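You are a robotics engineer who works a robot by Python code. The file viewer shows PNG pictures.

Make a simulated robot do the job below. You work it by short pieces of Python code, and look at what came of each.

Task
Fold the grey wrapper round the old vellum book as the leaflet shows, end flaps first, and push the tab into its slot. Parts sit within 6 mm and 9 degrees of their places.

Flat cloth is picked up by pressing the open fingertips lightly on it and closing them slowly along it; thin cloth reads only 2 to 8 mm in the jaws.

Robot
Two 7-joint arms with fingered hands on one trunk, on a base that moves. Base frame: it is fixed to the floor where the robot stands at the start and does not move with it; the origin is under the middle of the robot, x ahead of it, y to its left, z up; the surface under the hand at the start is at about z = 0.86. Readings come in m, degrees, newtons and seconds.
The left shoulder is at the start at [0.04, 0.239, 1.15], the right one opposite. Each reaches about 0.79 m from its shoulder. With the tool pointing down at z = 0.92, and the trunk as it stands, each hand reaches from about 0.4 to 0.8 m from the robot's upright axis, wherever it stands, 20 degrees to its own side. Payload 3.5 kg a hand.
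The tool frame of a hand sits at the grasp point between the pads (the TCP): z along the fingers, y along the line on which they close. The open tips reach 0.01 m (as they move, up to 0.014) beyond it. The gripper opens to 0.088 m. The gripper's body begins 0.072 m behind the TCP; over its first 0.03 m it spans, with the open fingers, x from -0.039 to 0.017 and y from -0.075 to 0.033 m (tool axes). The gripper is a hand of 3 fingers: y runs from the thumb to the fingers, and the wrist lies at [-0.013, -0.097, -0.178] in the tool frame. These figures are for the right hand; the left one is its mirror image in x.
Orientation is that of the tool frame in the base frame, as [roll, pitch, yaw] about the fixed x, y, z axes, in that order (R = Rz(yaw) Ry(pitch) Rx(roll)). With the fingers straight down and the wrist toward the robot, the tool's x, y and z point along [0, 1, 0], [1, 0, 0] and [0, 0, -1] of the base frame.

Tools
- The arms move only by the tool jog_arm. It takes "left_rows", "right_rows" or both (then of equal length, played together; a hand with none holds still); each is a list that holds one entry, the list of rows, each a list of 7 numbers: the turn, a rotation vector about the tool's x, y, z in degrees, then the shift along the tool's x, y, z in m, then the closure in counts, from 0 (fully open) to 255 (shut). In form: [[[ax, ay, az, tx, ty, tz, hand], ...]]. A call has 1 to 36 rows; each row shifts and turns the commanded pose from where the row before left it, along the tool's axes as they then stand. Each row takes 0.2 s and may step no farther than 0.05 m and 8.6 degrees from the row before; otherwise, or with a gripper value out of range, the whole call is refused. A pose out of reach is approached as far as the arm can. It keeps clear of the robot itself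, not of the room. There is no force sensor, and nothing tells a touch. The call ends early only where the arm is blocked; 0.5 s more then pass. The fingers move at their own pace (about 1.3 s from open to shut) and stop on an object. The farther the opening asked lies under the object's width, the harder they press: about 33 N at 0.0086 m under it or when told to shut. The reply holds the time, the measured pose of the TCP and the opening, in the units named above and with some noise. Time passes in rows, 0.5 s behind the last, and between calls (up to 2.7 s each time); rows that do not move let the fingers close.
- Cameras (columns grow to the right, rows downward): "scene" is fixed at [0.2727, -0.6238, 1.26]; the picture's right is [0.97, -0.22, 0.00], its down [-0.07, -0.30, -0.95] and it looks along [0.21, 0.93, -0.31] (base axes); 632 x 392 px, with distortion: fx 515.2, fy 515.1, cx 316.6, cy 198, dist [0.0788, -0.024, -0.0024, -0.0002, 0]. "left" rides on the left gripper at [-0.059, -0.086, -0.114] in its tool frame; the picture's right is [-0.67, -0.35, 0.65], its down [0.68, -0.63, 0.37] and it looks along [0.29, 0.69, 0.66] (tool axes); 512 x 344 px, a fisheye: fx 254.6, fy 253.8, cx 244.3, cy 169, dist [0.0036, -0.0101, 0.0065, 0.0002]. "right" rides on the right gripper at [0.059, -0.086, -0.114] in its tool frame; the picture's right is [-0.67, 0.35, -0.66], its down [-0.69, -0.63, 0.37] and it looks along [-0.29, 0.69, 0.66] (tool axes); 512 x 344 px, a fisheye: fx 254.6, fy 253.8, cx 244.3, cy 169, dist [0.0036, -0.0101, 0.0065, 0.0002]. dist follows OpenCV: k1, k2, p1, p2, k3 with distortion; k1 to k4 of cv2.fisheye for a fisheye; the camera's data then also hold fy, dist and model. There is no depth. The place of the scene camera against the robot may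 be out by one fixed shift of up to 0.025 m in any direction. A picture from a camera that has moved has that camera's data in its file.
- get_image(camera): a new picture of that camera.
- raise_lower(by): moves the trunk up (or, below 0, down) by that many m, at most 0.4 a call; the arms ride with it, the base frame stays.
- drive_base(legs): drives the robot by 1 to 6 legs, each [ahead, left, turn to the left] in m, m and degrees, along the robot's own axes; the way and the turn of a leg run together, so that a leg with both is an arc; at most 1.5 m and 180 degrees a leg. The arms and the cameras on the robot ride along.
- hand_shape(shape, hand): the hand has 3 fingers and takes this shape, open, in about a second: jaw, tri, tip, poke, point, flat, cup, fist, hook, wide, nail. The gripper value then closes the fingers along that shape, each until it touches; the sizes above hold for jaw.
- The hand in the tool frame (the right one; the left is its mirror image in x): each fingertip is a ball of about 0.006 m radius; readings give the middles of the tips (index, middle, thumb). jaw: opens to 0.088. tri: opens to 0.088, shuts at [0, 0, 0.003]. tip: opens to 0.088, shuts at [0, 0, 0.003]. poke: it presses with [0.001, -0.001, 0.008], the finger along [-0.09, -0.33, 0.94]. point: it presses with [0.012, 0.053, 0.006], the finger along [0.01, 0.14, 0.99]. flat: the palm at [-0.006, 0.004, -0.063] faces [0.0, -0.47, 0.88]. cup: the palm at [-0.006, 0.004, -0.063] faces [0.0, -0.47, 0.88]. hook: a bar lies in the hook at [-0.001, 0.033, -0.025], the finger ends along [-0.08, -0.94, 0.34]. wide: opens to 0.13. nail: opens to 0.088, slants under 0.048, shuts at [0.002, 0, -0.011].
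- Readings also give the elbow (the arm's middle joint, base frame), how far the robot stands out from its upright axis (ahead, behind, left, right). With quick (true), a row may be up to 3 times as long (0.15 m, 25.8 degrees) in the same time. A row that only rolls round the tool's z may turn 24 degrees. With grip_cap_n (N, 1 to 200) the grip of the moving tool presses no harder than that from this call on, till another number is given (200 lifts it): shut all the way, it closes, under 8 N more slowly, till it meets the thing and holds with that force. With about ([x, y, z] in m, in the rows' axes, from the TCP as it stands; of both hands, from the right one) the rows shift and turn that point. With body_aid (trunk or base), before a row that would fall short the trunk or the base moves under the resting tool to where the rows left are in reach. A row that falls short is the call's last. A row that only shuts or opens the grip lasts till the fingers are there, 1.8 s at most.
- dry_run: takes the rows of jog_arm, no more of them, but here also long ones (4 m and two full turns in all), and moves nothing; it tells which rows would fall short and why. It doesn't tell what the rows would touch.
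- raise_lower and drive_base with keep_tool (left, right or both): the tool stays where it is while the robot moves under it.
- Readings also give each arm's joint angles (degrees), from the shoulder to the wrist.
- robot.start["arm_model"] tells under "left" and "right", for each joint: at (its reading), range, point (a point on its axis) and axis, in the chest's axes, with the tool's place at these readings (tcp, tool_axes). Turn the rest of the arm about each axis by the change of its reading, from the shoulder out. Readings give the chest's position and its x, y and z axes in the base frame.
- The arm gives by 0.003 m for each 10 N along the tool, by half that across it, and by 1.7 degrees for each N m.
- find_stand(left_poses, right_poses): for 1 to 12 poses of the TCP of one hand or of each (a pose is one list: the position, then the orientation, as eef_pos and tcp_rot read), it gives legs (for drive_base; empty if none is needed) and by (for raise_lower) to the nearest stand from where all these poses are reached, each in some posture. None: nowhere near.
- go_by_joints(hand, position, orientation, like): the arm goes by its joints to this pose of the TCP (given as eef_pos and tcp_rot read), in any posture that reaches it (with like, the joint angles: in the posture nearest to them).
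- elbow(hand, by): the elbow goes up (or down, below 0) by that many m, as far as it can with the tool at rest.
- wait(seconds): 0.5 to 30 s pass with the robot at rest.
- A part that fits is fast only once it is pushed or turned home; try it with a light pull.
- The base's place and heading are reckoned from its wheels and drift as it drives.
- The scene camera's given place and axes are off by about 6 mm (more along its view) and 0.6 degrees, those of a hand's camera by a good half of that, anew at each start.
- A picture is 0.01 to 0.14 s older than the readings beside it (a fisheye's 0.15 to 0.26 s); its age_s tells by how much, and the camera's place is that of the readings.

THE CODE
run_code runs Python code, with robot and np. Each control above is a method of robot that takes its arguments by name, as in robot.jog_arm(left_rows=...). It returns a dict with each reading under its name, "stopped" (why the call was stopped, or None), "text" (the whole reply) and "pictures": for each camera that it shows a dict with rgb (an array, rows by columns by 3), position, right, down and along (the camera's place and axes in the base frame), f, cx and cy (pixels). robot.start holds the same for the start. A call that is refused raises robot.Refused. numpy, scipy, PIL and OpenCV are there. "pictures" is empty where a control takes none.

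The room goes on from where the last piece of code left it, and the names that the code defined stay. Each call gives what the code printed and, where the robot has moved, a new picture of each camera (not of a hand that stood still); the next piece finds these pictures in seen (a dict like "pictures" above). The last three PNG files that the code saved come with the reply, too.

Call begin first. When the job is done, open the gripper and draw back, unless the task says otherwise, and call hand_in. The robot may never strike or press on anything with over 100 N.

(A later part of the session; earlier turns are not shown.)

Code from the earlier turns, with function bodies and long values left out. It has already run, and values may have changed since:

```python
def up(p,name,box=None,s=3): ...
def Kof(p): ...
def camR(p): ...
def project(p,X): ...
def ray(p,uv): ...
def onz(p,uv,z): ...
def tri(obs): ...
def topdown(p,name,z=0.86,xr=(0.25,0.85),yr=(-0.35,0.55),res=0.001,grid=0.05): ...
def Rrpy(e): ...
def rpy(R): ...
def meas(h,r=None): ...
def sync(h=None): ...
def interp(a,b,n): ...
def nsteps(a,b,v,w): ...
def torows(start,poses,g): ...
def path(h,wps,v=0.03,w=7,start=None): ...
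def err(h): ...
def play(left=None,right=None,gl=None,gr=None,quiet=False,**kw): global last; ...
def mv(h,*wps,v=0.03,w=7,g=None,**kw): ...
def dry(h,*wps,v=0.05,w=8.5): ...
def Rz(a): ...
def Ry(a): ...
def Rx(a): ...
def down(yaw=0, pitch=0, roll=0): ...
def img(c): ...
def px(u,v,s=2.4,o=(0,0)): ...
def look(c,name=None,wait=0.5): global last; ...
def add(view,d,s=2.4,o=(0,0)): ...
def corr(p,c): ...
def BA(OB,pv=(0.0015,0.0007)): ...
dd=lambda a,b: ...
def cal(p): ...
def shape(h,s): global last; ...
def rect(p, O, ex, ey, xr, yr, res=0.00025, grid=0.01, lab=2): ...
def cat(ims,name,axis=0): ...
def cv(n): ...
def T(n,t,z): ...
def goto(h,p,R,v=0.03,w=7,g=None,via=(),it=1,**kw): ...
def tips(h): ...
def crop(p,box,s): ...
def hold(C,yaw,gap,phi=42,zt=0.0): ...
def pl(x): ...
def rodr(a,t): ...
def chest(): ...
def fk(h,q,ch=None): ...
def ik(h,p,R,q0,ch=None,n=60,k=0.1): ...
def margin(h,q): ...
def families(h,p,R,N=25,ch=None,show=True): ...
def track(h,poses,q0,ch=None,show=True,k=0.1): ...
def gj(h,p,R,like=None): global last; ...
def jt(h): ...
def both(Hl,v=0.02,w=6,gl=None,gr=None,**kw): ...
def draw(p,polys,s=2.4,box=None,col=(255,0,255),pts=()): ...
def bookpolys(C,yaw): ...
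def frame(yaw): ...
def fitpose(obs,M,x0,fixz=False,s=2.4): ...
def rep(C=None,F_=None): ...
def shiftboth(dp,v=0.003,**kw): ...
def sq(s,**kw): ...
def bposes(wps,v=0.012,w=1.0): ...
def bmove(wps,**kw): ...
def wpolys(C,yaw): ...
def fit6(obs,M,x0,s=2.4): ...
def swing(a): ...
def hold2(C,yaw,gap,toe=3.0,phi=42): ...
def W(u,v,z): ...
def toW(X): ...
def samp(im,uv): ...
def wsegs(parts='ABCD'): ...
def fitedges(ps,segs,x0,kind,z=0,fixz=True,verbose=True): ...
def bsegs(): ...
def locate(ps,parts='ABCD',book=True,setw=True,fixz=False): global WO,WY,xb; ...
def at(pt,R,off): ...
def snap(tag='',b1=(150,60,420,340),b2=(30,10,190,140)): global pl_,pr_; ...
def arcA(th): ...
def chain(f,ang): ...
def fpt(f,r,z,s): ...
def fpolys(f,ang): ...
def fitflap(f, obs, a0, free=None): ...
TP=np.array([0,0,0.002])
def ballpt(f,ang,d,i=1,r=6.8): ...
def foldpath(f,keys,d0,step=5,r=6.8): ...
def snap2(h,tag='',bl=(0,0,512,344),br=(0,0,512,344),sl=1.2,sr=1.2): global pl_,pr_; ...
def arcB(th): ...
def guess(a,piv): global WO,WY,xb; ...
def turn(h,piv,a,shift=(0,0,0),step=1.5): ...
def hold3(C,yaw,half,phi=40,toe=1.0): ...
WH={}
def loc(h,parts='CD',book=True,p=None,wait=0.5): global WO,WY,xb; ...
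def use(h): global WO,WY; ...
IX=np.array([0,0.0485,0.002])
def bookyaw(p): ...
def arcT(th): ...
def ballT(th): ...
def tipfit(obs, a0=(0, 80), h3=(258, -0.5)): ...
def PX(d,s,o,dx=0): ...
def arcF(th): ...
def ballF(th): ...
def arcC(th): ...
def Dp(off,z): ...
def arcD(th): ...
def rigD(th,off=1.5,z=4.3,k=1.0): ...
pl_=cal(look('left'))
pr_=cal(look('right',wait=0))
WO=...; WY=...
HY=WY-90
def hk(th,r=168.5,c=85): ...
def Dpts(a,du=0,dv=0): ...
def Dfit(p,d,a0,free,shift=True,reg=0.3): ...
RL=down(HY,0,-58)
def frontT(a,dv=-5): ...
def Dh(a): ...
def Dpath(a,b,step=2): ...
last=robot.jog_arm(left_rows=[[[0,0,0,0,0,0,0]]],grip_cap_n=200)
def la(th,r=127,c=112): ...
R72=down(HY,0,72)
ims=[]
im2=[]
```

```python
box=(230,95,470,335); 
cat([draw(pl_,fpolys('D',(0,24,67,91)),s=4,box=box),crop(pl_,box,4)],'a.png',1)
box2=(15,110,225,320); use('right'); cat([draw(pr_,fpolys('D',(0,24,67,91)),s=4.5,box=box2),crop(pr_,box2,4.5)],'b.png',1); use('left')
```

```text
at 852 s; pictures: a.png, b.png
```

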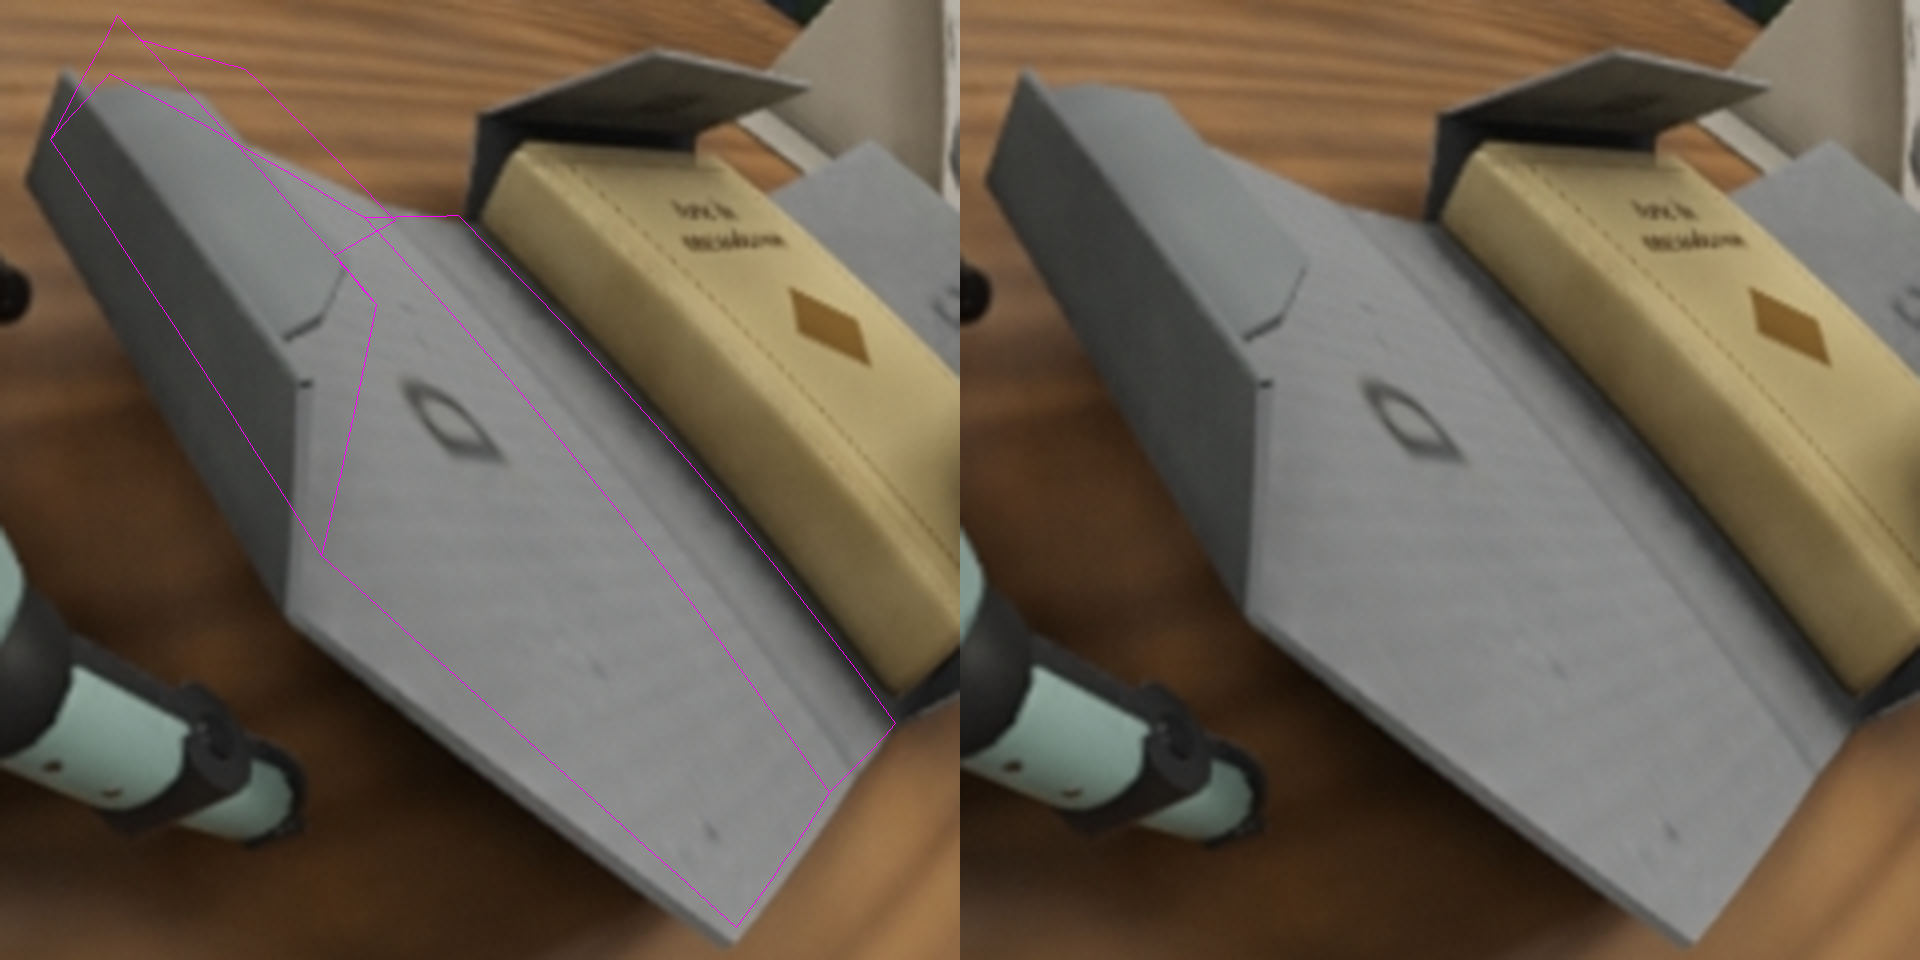

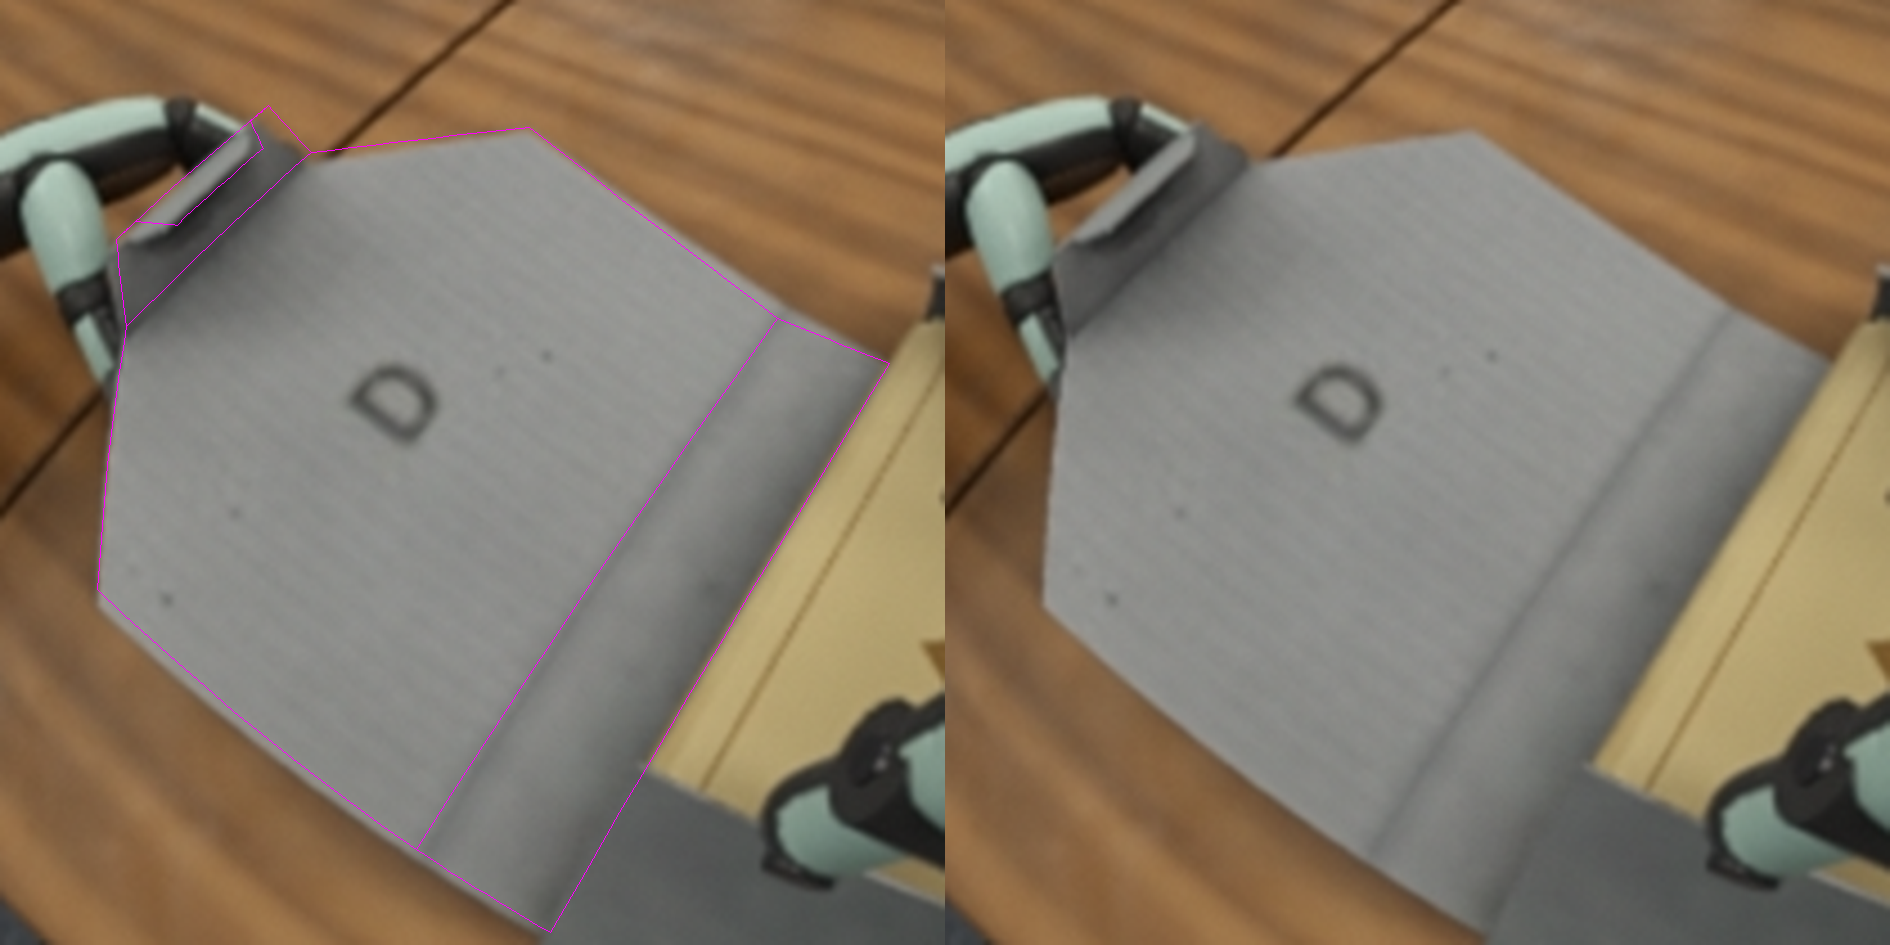

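```python
use('left')
d=PX({'s-':(735,942),'h3+':(30,182),'h3-':(291,615),'h4+':(67,72),'h4-':(304,383),'e+':(200,97),'e-':(346,268),'h2+':(378,203),'h2-':(853,770),'h1+':(468,222),'h1-':(897,717)},4,(230,95))
Dfit(pl_,d,(5,20,70,92),[0,1,2,3],reg=0.1)
use('right')
d=PX({'s-':(99,603),'s+':(528,131),'h3+':(307,163),'h3-':(123,338),'h4+':(254,124),'h4-':(109,257),'h2+':(786,307),'h2-':(424,862)},4.5,(15,110))
Dfit(pr_,d,(5,20,70,92),[0,1,2],reg=0.1); use('left')
```

```text
D [ 8.9  9.5 62.3 86.7] shift [-1.4 -3.3] rms 1.11 [[69.7, -1.0], [109.2, 5.2], [249.2, 51.6], [253.3, 76.6], [240.6, 79.4]]
D [14.6  3.7 64.2 92. ] shift [-2.9 -4.6] rms 0.85 [[68.4, -1.0], [107.1, 9.1], [247.2, 55.4], [250.4, 80.5], [237.5, 81.8]]
at 852 s; pictures: none, as the robot has not moved
```

```python
use('left'); mv('left',at(W(0,300,30),RL,TP),at(W(0,320,120),RL,TP),(W(0,200,190),down(HY,-10,-25)),v=0.03,w=8)
use('right'); goto('right',W(30,-50,150),down(HY,-10,30))
pr_=cal(look('right')); pl_=cal(look('left',wait=0))
print('cam',toW(pr_['position']))
F_=frame(WY)
I1=rect(pr_,W(0,0,-0.7),F_[:,0],F_[:,1],(-0.11,0.11),(-0.125,0.125),res=0.00025)
I2=rect(pr_,W(0,0,31.5),F_[:,0],F_[:,1],(-0.11,0.11),(-0.125,0.125),res=0.00025)
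cat([I1,I2],'a.png',1)
sg,K=bsegs(); yb=fitedges([pr_],sg,[WO[0],WO[1],0.894,WY],K,fixz=True); print(toW(yb[:3]),yb[3]-WY)
```

```text
left t 856.3 [0.3222, 0.6898, 1.0514] [-169.9, 24.6, 105.9] open 0.0767 err [ 0.0008  0.0008 -0.0011] [0.4 0.2 0.2]
right t 858.7 [0.4155, 0.4585, 1.0116] [-169.6, -29.8, 105.6] open 0.0757 err [-0.0007  0.0016 -0.0009] [-0.3  0.3  0.1]
cam [-32.1 -60.2 289.6]
fit [  0.3754   0.4944   0.894  105.2863] n 101 med px 0.2
[ 0.8 -2.9 31.5] -0.28700583938781676
at 859 s; pictures: scene, right, left, a.png
```

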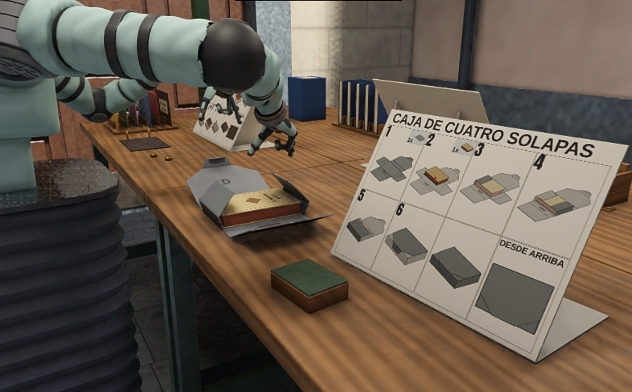

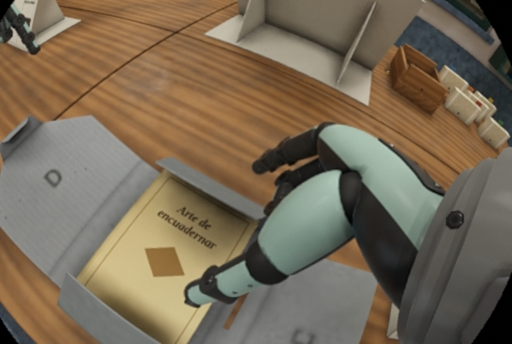

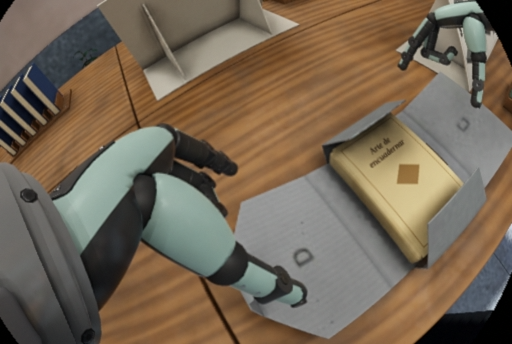

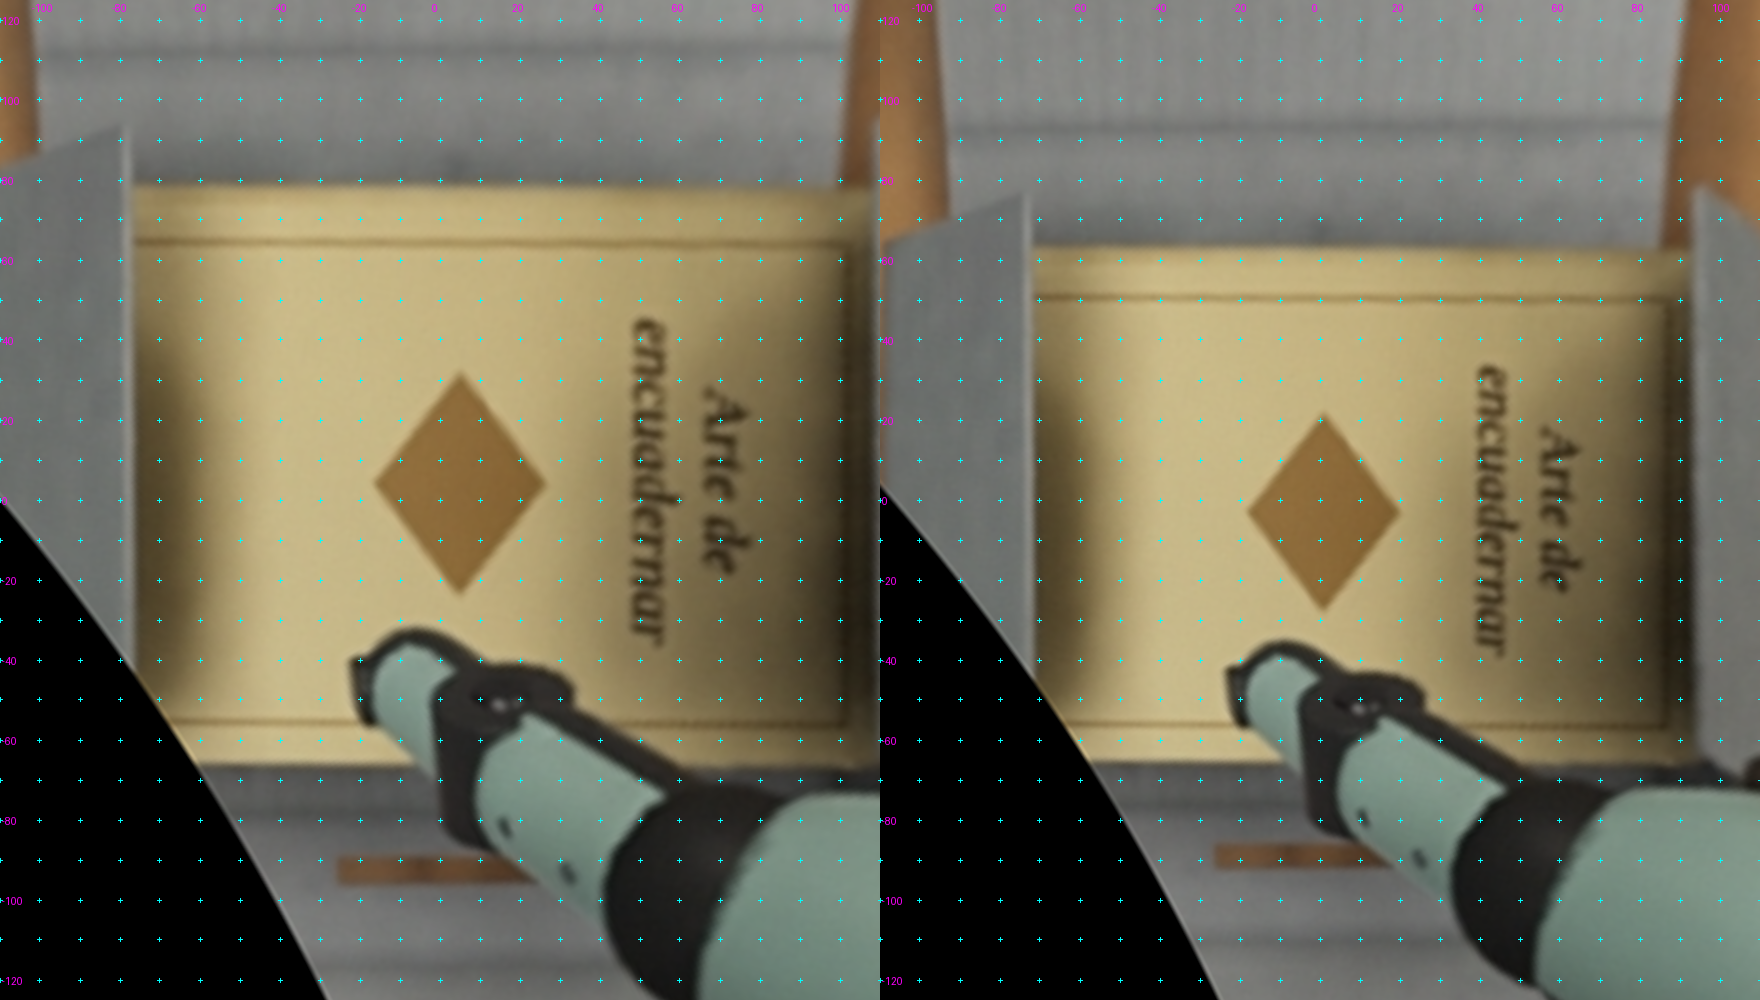

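```python
BREL=np.array([0.4,1.8]); 
def locb(h,p=None,v=True):
    global WO,WY
    use(h); p=p or cal(look(h)); sg,K=bsegs(); y=fitedges([p],sg,[*W(*BREL,0)[:2],0.894,WY-0.3],K,fixz=True,verbose=v)
    yaw=y[3]+0.3; o=np.r_[y[:2],0.8625]-frame(yaw)@np.r_[BREL,0]/1000
    print(h,'moved',toW(o)[:2],round(yaw-WY,2)); WH[h]=(o,yaw); use(h); return p
locb('left',pl_); I1=draw(pl_,fpolys('A',(68,66))+fpolys('B',(68,66))+fpolys('C',(0,22)),s=4.5,box=(300,60,512,290))
locb('right',pr_); I2=draw(pr_,fpolys('A',(68,66))+fpolys('B',(68,66))+fpolys('C',(0,22)),s=3.5,box=(40,130,400,344))
I1.save('a.png'); I2.save('b.png'); HY=WY-90
print(WH)
for nm,X in (('leaf foot',T(0.54,0.10,0.862)),('leaf mid',T(0.62,0.10,1.01)),('riser',T(0.43,-0.024,0.89)),('edge',T(0.329,0.3,0.86))): print(nm,toW(X))
```

```text
fit [  0.3747   0.4968   0.894  105.3041] n 120 med px 0.15
left moved [-1.  -1.3] -0.07
fit [  0.3754   0.4944   0.894  105.292 ] n 101 med px 0.19
right moved [ 0.4 -4.7] 0.02
{'left': (array([0.37481331, 0.49494368, 0.8625    ]), np.float64(105.60410870290174)), 'right': (array([0.3755356 , 0.49260434, 0.8625    ]), np.float64(105.5920422584996))}
leaf foot [  42.5 -256.6   -0.5]
leaf mid [ 122.4 -254.   147.5]
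riser [ -63.6 -384.    27.5]
edge [-174.7  -63.3   -2.5]
at 859 s; pictures: a.png, b.png
```

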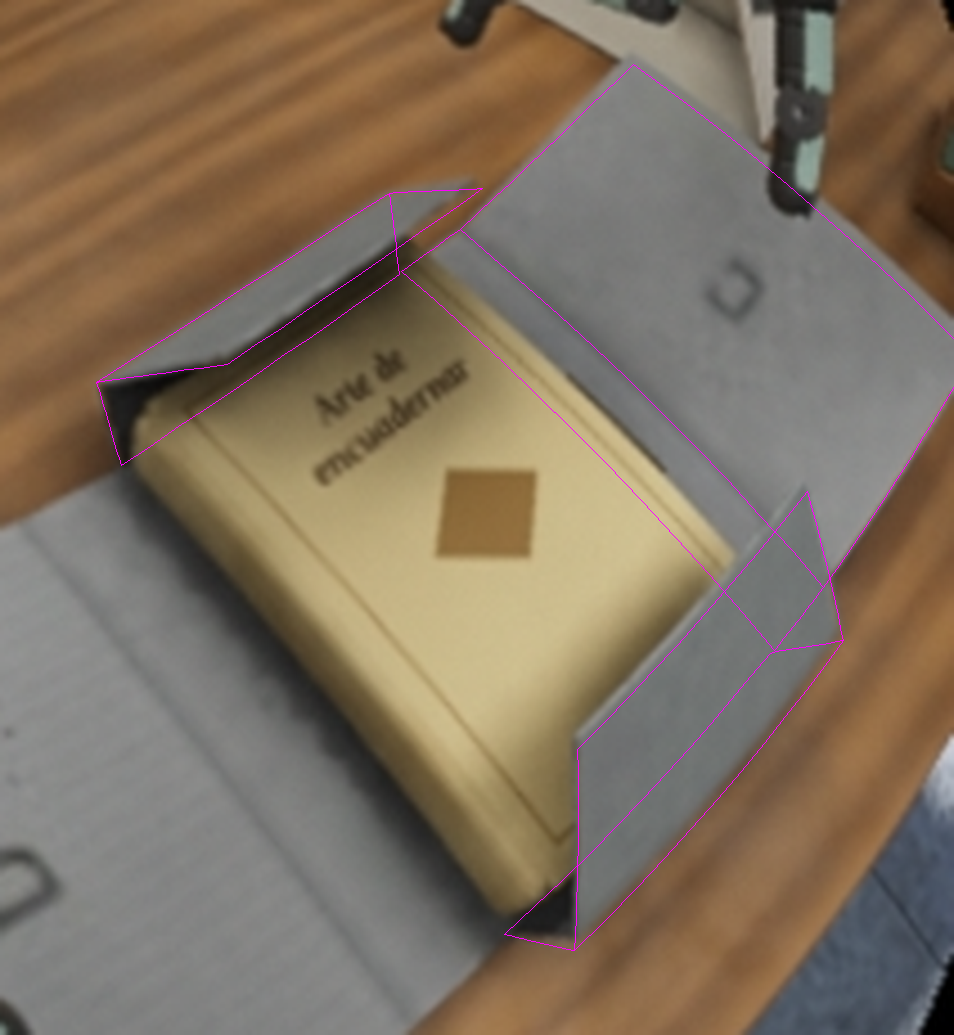

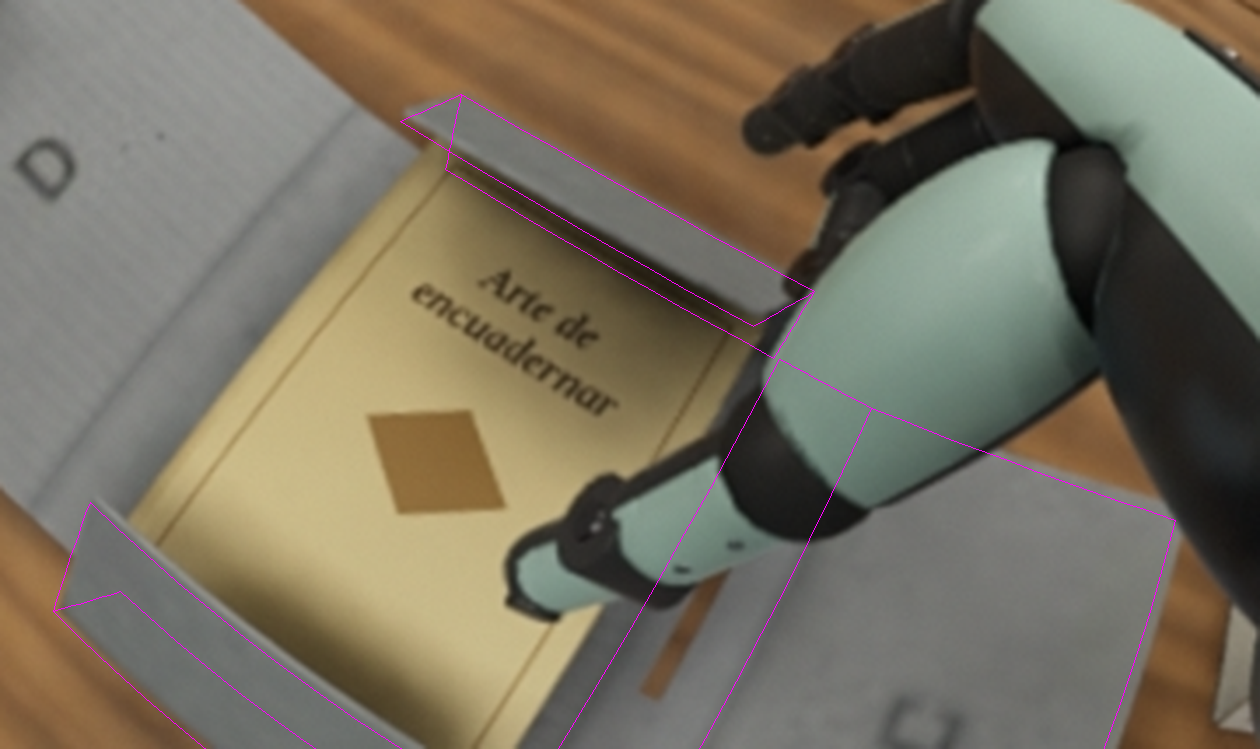

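```python
use('right'); RA=down(HY,0,40)
b0=ballpt('A',(68,66),54,r=16); fp=foldpath('A',[(68,66),(90,90)],54); print(b0,fp[0],fp[-1])
print(dry('right',at(W(-b0[0],-20,b0[1]+40),RA,IX),at(W(-b0[0],-20,b0[1]),RA,IX),at(W(-49,-20,40),RA,IX)))
goto('right',*at(W(-b0[0],-20,b0[1]),RA,IX),via=[at(W(-b0[0]+10,-20,b0[1]+50),RA,IX)],v=0.025)
ims=[];im2=[]; snap2('right')
b1=ballpt('A',(68,66),54)
mv('right',at(W(-b1[0],-20,b1[1]),RA,IX),*[at(W(-r,-20,z),RA,IX) for r,z in fp],v=0.005); snap2('right')
cat(ims,'a.png',1); cat(im2,'b.png',1)
```

```text
[85.29641887 81.87390998] [74.37745575 72.89430218] [48.81710874 41.3       ]
every row is in reach
right fingertips at the last pose, as now bent (base frame): [[0.334, 0.461, 0.903], [0.293, 0.415, 0.929], [0.239, 0.434, 0.903]]
right t 866.1 [0.2522, 0.4377, 0.9461] [179.8, -39.8, 106.0] open 0.0757 err [-0.0002  0.0016  0.0002] [-0.2 -0.2  0.3]
 [[-84.3, -18.3, 83.3], [-183.4, -19.3, 82.6]] [0.2 1.6 0.2]
right t 869.4 [0.2865, 0.4461, 0.9042] [179.8, -39.8, 106.0] open 0.0725 err [-0.001   0.0002 -0.0011] [-0.2 -0.2  0.3]
 [[-53.5, -18.5, 40.8], [-148.1, -20.4, 40.7]] [-0.9  0.5 -1.1]
at 870 s; pictures: scene, right, a.png, b.png
```

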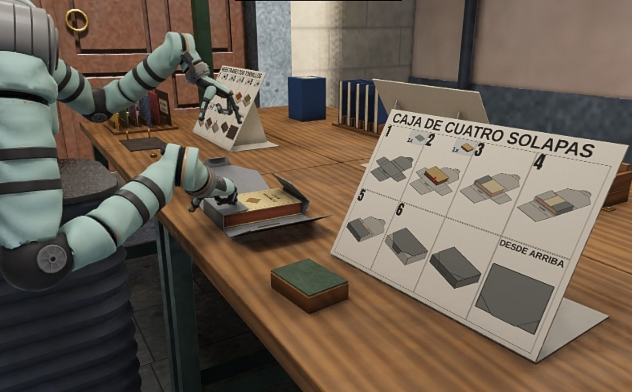

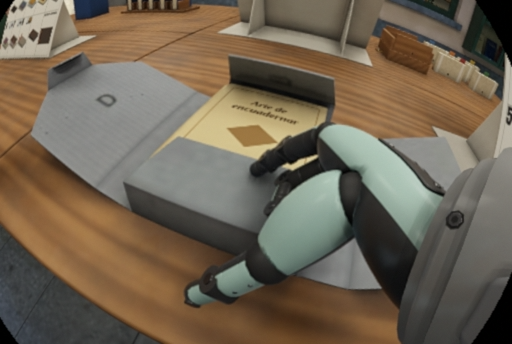

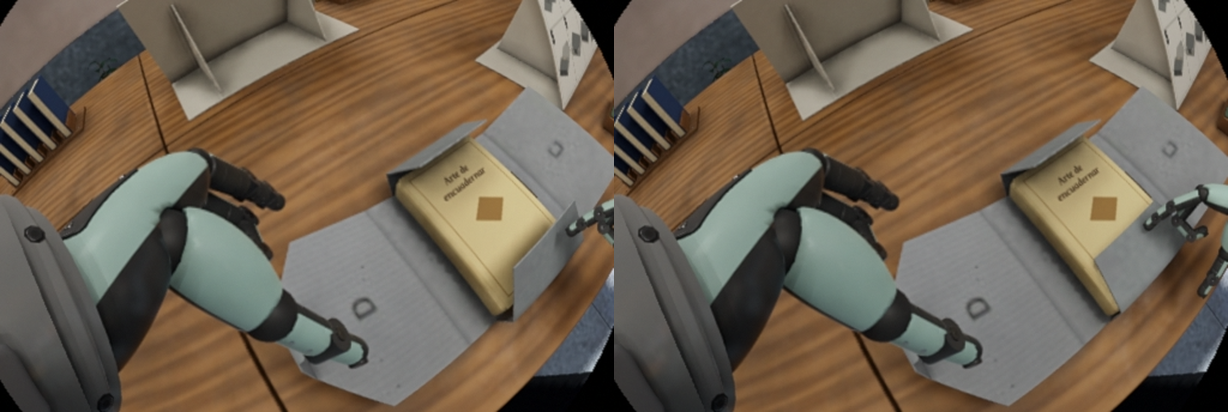

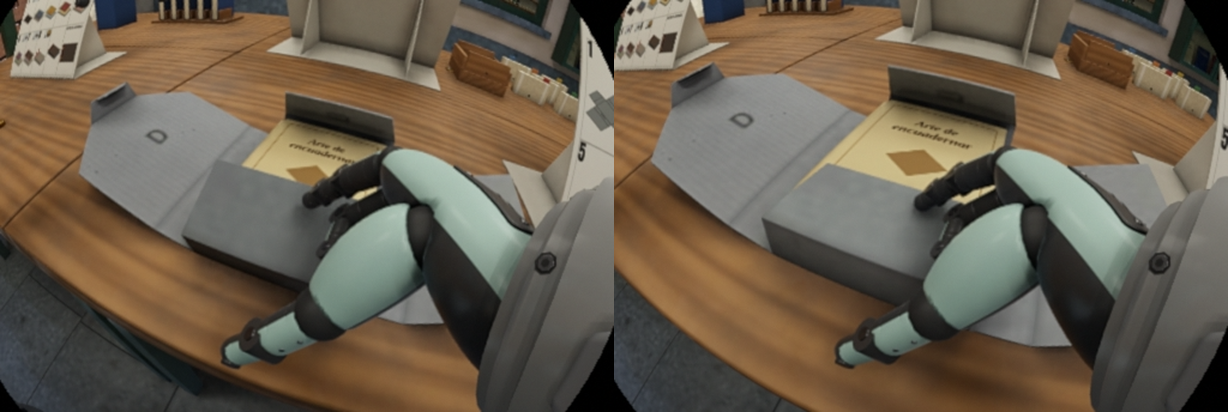

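```python
use('left'); RB=down(HY,0,-48); VB=50
print(dry('left',at(W(b0[0]-10,VB+20,b0[1]+50),RB,IX),at(W(b0[0],VB,b0[1]),RB,IX),at(W(49,VB,40),RB,IX)))
goto('left',*at(W(b0[0],VB,b0[1]),RB,IX),via=[at(W(b0[0]-10,VB+30,b0[1]+50),RB,IX)],v=0.025)
ims=[];im2=[]; snap2('left')
mv('left',at(W(b1[0],VB,b1[1]),RB,IX),*[at(W(r,VB,z),RB,IX) for r,z in fp[:5]],v=0.005); snap2('left')
cat(ims,'a.png',1); cat(im2,'b.png',1)
```

```text
every row is in reach
left fingertips at the last pose, as now bent (base frame): [[0.41, 0.558, 0.901], [0.351, 0.578, 0.924], [0.315, 0.532, 0.901]]
left t 874.3 [0.3962, 0.5537, 0.9455] [180.0, 47.7, 105.4] open 0.0767 err [-0.0002 -0.0007 -0.0002] [ 0.3  0.1 -0.2]
 [[85.6, 49.0, 82.4], [-13.7, 50.0, 82.5]] [-0.4 -0.6 -0.2]
left t 876.5 [0.3716, 0.5484, 0.9248] [180.0, 47.8, 105.4] open 0.0762 err [-0.0004  0.0008  0.0007] [ 0.2  0.1 -0.2]
 [[61.1, 49.6, 61.9], [-38.8, 51.5, 61.8]] [-0.2  0.9  0.7]
at 877 s; pictures: scene, left, a.png, b.png
```

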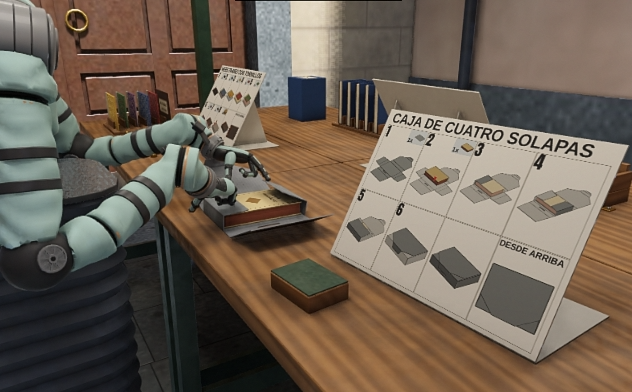

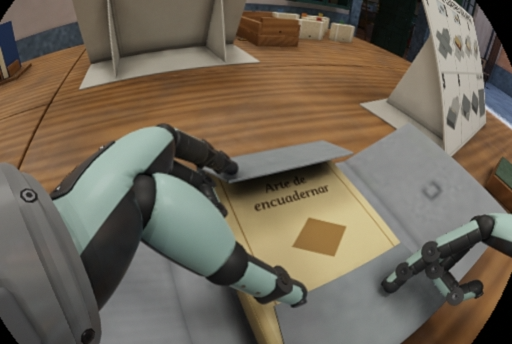

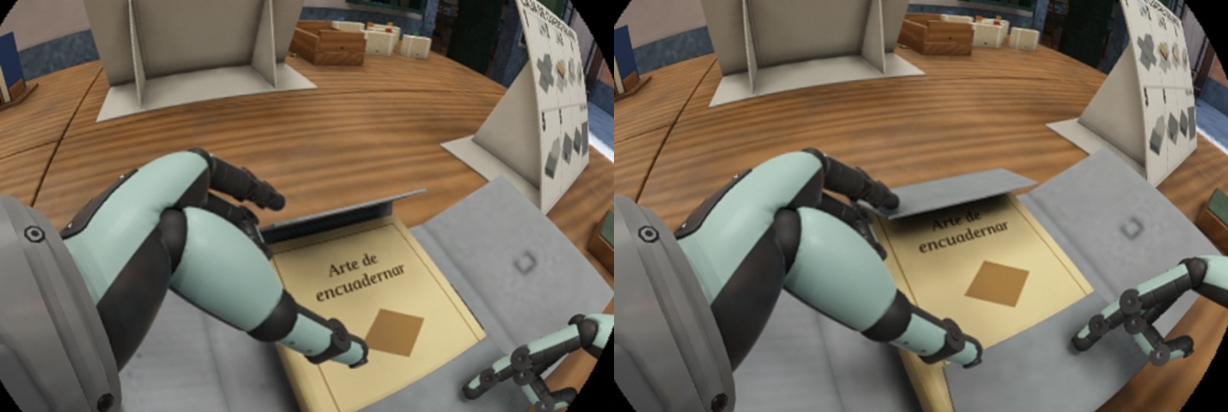

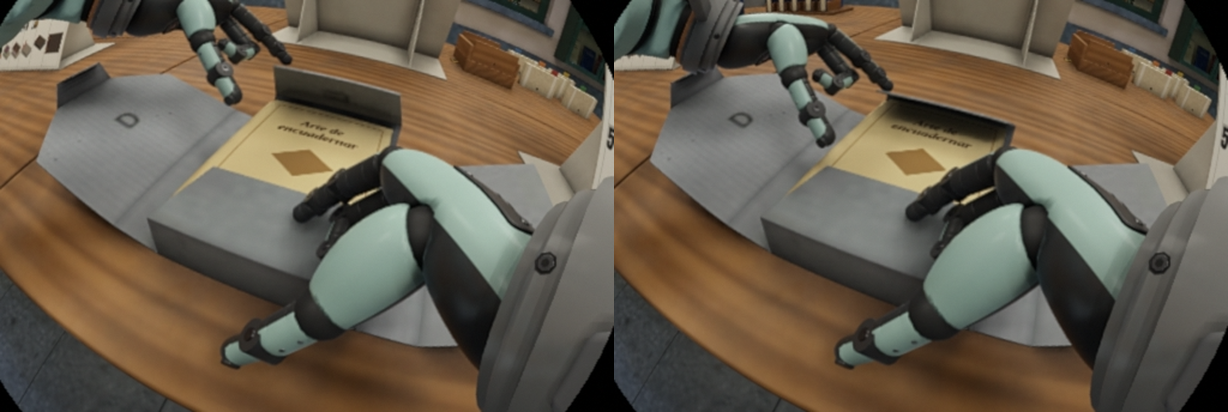

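```python
ims=[];im2=[]
print(toW(tips('right')),last['right_opening'])
mv('left',*[at(W(r,VB,z),RB,IX) for r,z in fp[5:]],at(W(48.8,VB,40),RB,IX),v=0.004); snap2('left',sl=1.8,sr=1.8)
print(toW(tips('right')),last['right_opening'])
cat([ims[0],im2[0]],'a.png',1)
```

```text
[[ -61.3  -20.4   41.1]
 [-102.   -54.8   68.3]
 [-150.2  -22.3   42.4]] 0.0728
left t 881.1 [0.3607, 0.5447, 0.9048] [180.0, 47.8, 105.3] open 0.0741 err [-0.0006  0.0001  0.001 ] [ 0.2  0.1 -0.3]
 [[38.4, 48.1, 39.4], [-50.3, 51.0, 41.8]] [-0.6  0.3  1. ]
[[ -61.2  -20.1   41.6]
 [-102.   -54.6   68.6]
 [-150.1  -22.    42.5]] 0.0729
at 881 s; pictures: scene, left, a.png
```

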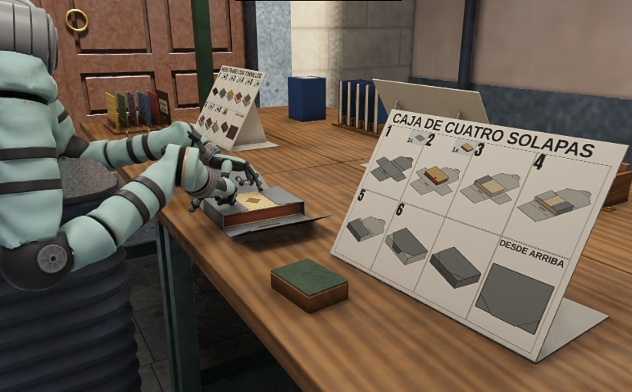

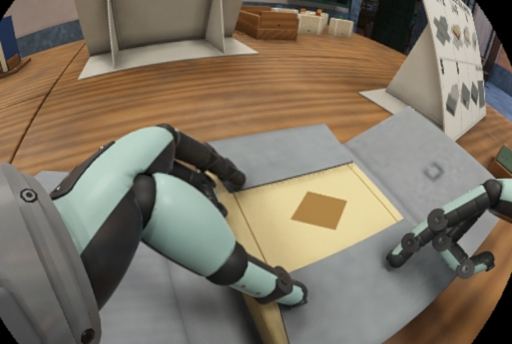

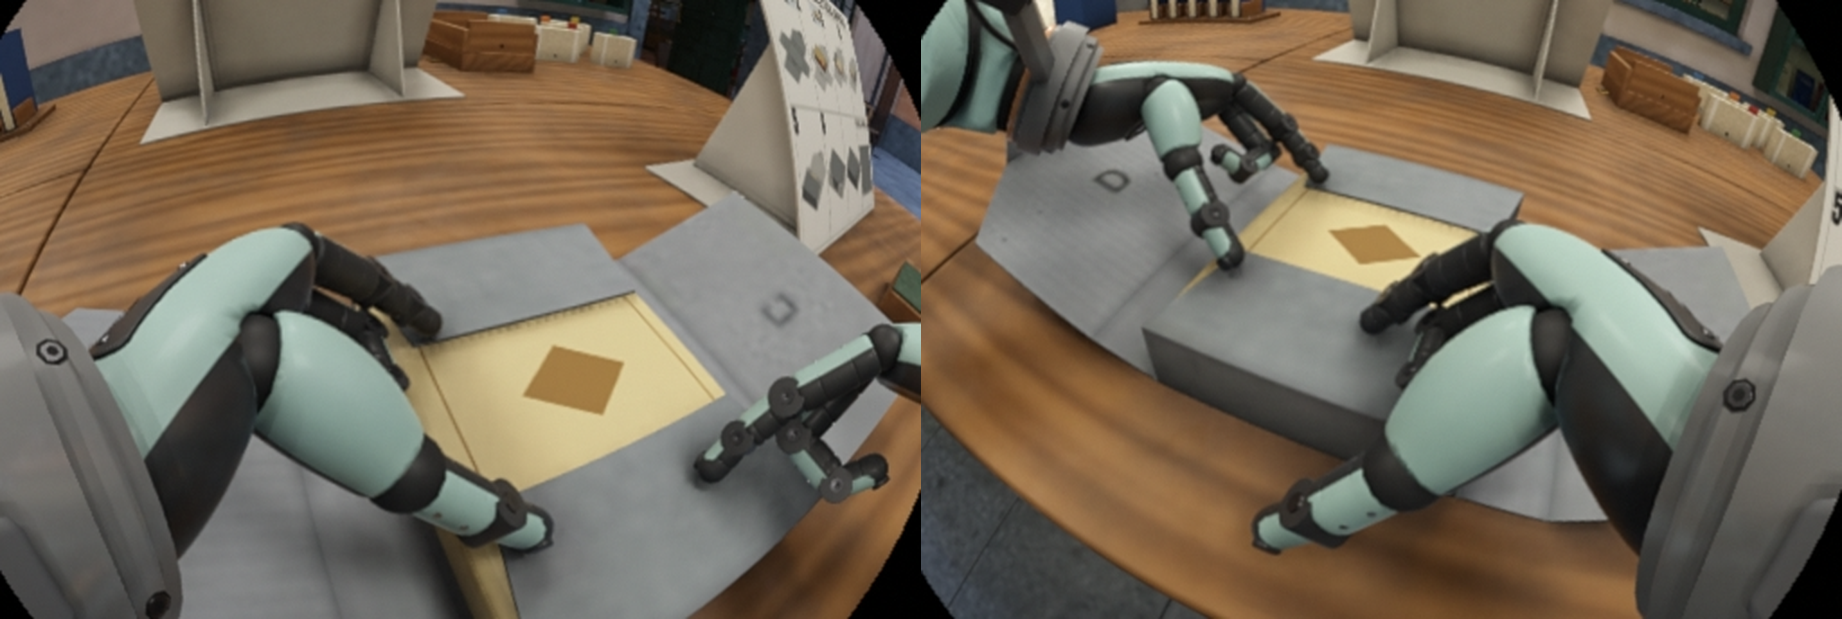

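```python
use('left'); print(toW(tips('left')).tolist())
mv('left',at(W(52.8,VB,40),RB,IX),v=0.002); print(toW(tips('left')).tolist())
for i in range(3):
    last=robot.wait(seconds=1); print(toW(tips('left')).tolist(),last['left_opening'])
ims=[];im2=[]; snap2('left',bl=(150,80,450,344),br=(60,40,360,304),sl=3,sr=3); cat([ims[0],im2[0]],'a.png',1)
```

```text
[[38.4, 48.1, 39.4], [-2.8, 85.6, 63.9], [-50.3, 51.0, 41.8]]
left t 884.0 [0.363, 0.5463, 0.905] [180.0, 47.8, 105.4] open 0.0721 err [-0.0021  0.0006  0.0012] [ 0.2  0.1 -0.2]
[[41.0, 50.2, 40.9], [-0.2, 86.6, 64.1], [-47.7, 51.8, 42.0]]
[[41.0, 48.9, 41.2], [-0.7, 86.6, 63.9], [-48.1, 51.8, 41.8]] 0.0752
[[42.6, 49.7, 40.3], [-0.4, 86.4, 64.0], [-47.9, 51.8, 41.9]] 0.0725
[[41.6, 49.4, 40.7], [-0.8, 86.4, 63.9], [-48.2, 51.6, 41.8]] 0.0717
 [[41.6, 49.4, 40.7], [-48.2, 51.6, 41.8]] [-2.4  1.   1. ]
at 887 s; pictures: scene, left, a.png
```

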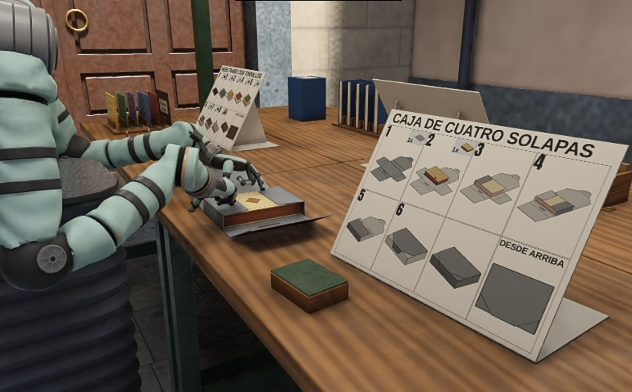

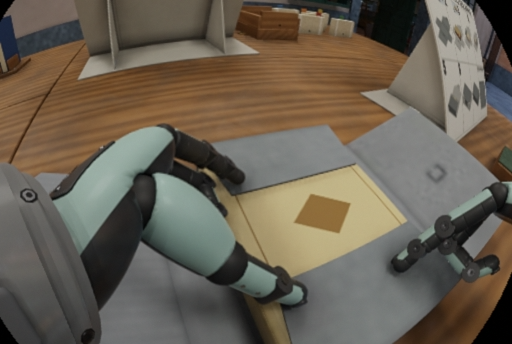

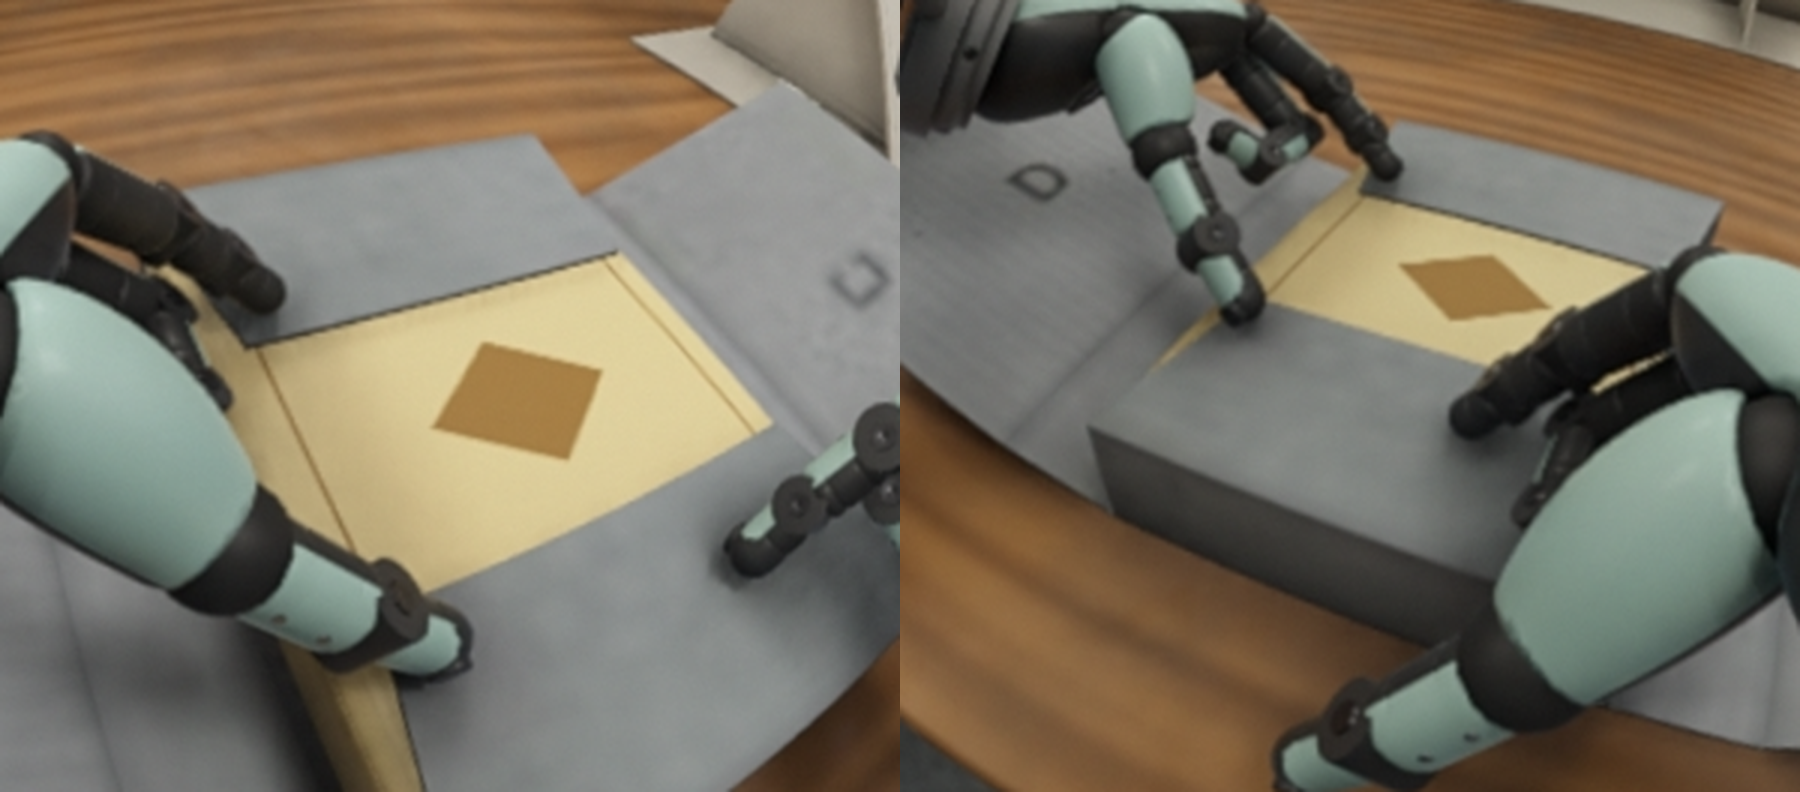

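```python
use('right'); RC=down(HY,0,55); UC=-35
wp=[at(W(-52,-22,60),RA,IX),at(W(-50,-100,110),down(HY,0,45),IX),at(W(UC,-238,90),RC,IX),at(W(UC,-238,22),RC,IX),at(W(UC,-200,16),RC,IX),at(W(UC,-150,110),RC,IX),at(W(UC,-80,135),RC,IX),at(W(UC,0,44),RC,IX)]
print(dry('right',*wp))
p,R=wp[3]; print('wrist',toW(p+R@np.array([-.013,-.097,-.178])),'body',toW(p+R@np.array([-.039,.033,-.102])))
mv('right',wp[0],v=0.01); print(toW(tips('left')).tolist())
mv('right',*wp[1:3],v=0.025); print(toW(tips('left')).tolist())
ims=[];im2=[]; snap2('right',sl=1.8,sr=1.8); cat([ims[0],im2[0]],'a.png',1)
```

```text
every row is in reach
right fingertips at the last pose, as now bent (base frame): [[0.332, 0.483, 0.905], [0.302, 0.432, 0.923], [0.246, 0.456, 0.906]]
wrist [-180.5 -392.9  114.6] body [ -50.5 -345.6   49.7]
right t 890.2 [0.2848, 0.4436, 0.9237] [179.7, -39.8, 106.2] open 0.0776 err [-0.0002  0.0004 -0.0003] [-0.1 -0.3  0.4]
[[41.6, 51.8, 41.3], [-0.7, 89.2, 64.5], [-48.1, 54.4, 42.4]]
right t 893.5 [0.3601, 0.2409, 0.9533] [179.9, -54.9, 105.9] open 0.0775 err [ 0.0006  0.0016 -0.0003] [-0.1 -0.1  0.2]
[[39.6, 50.1, 40.3], [-0.8, 88.6, 64.4], [-45.5, 50.8, 46.8]]
 [[-33.6, -236.8, 89.2], [-132.8, -237.5, 89.8]] [ 1.   1.4 -0.3]
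at 894 s; pictures: scene, right, a.png
```

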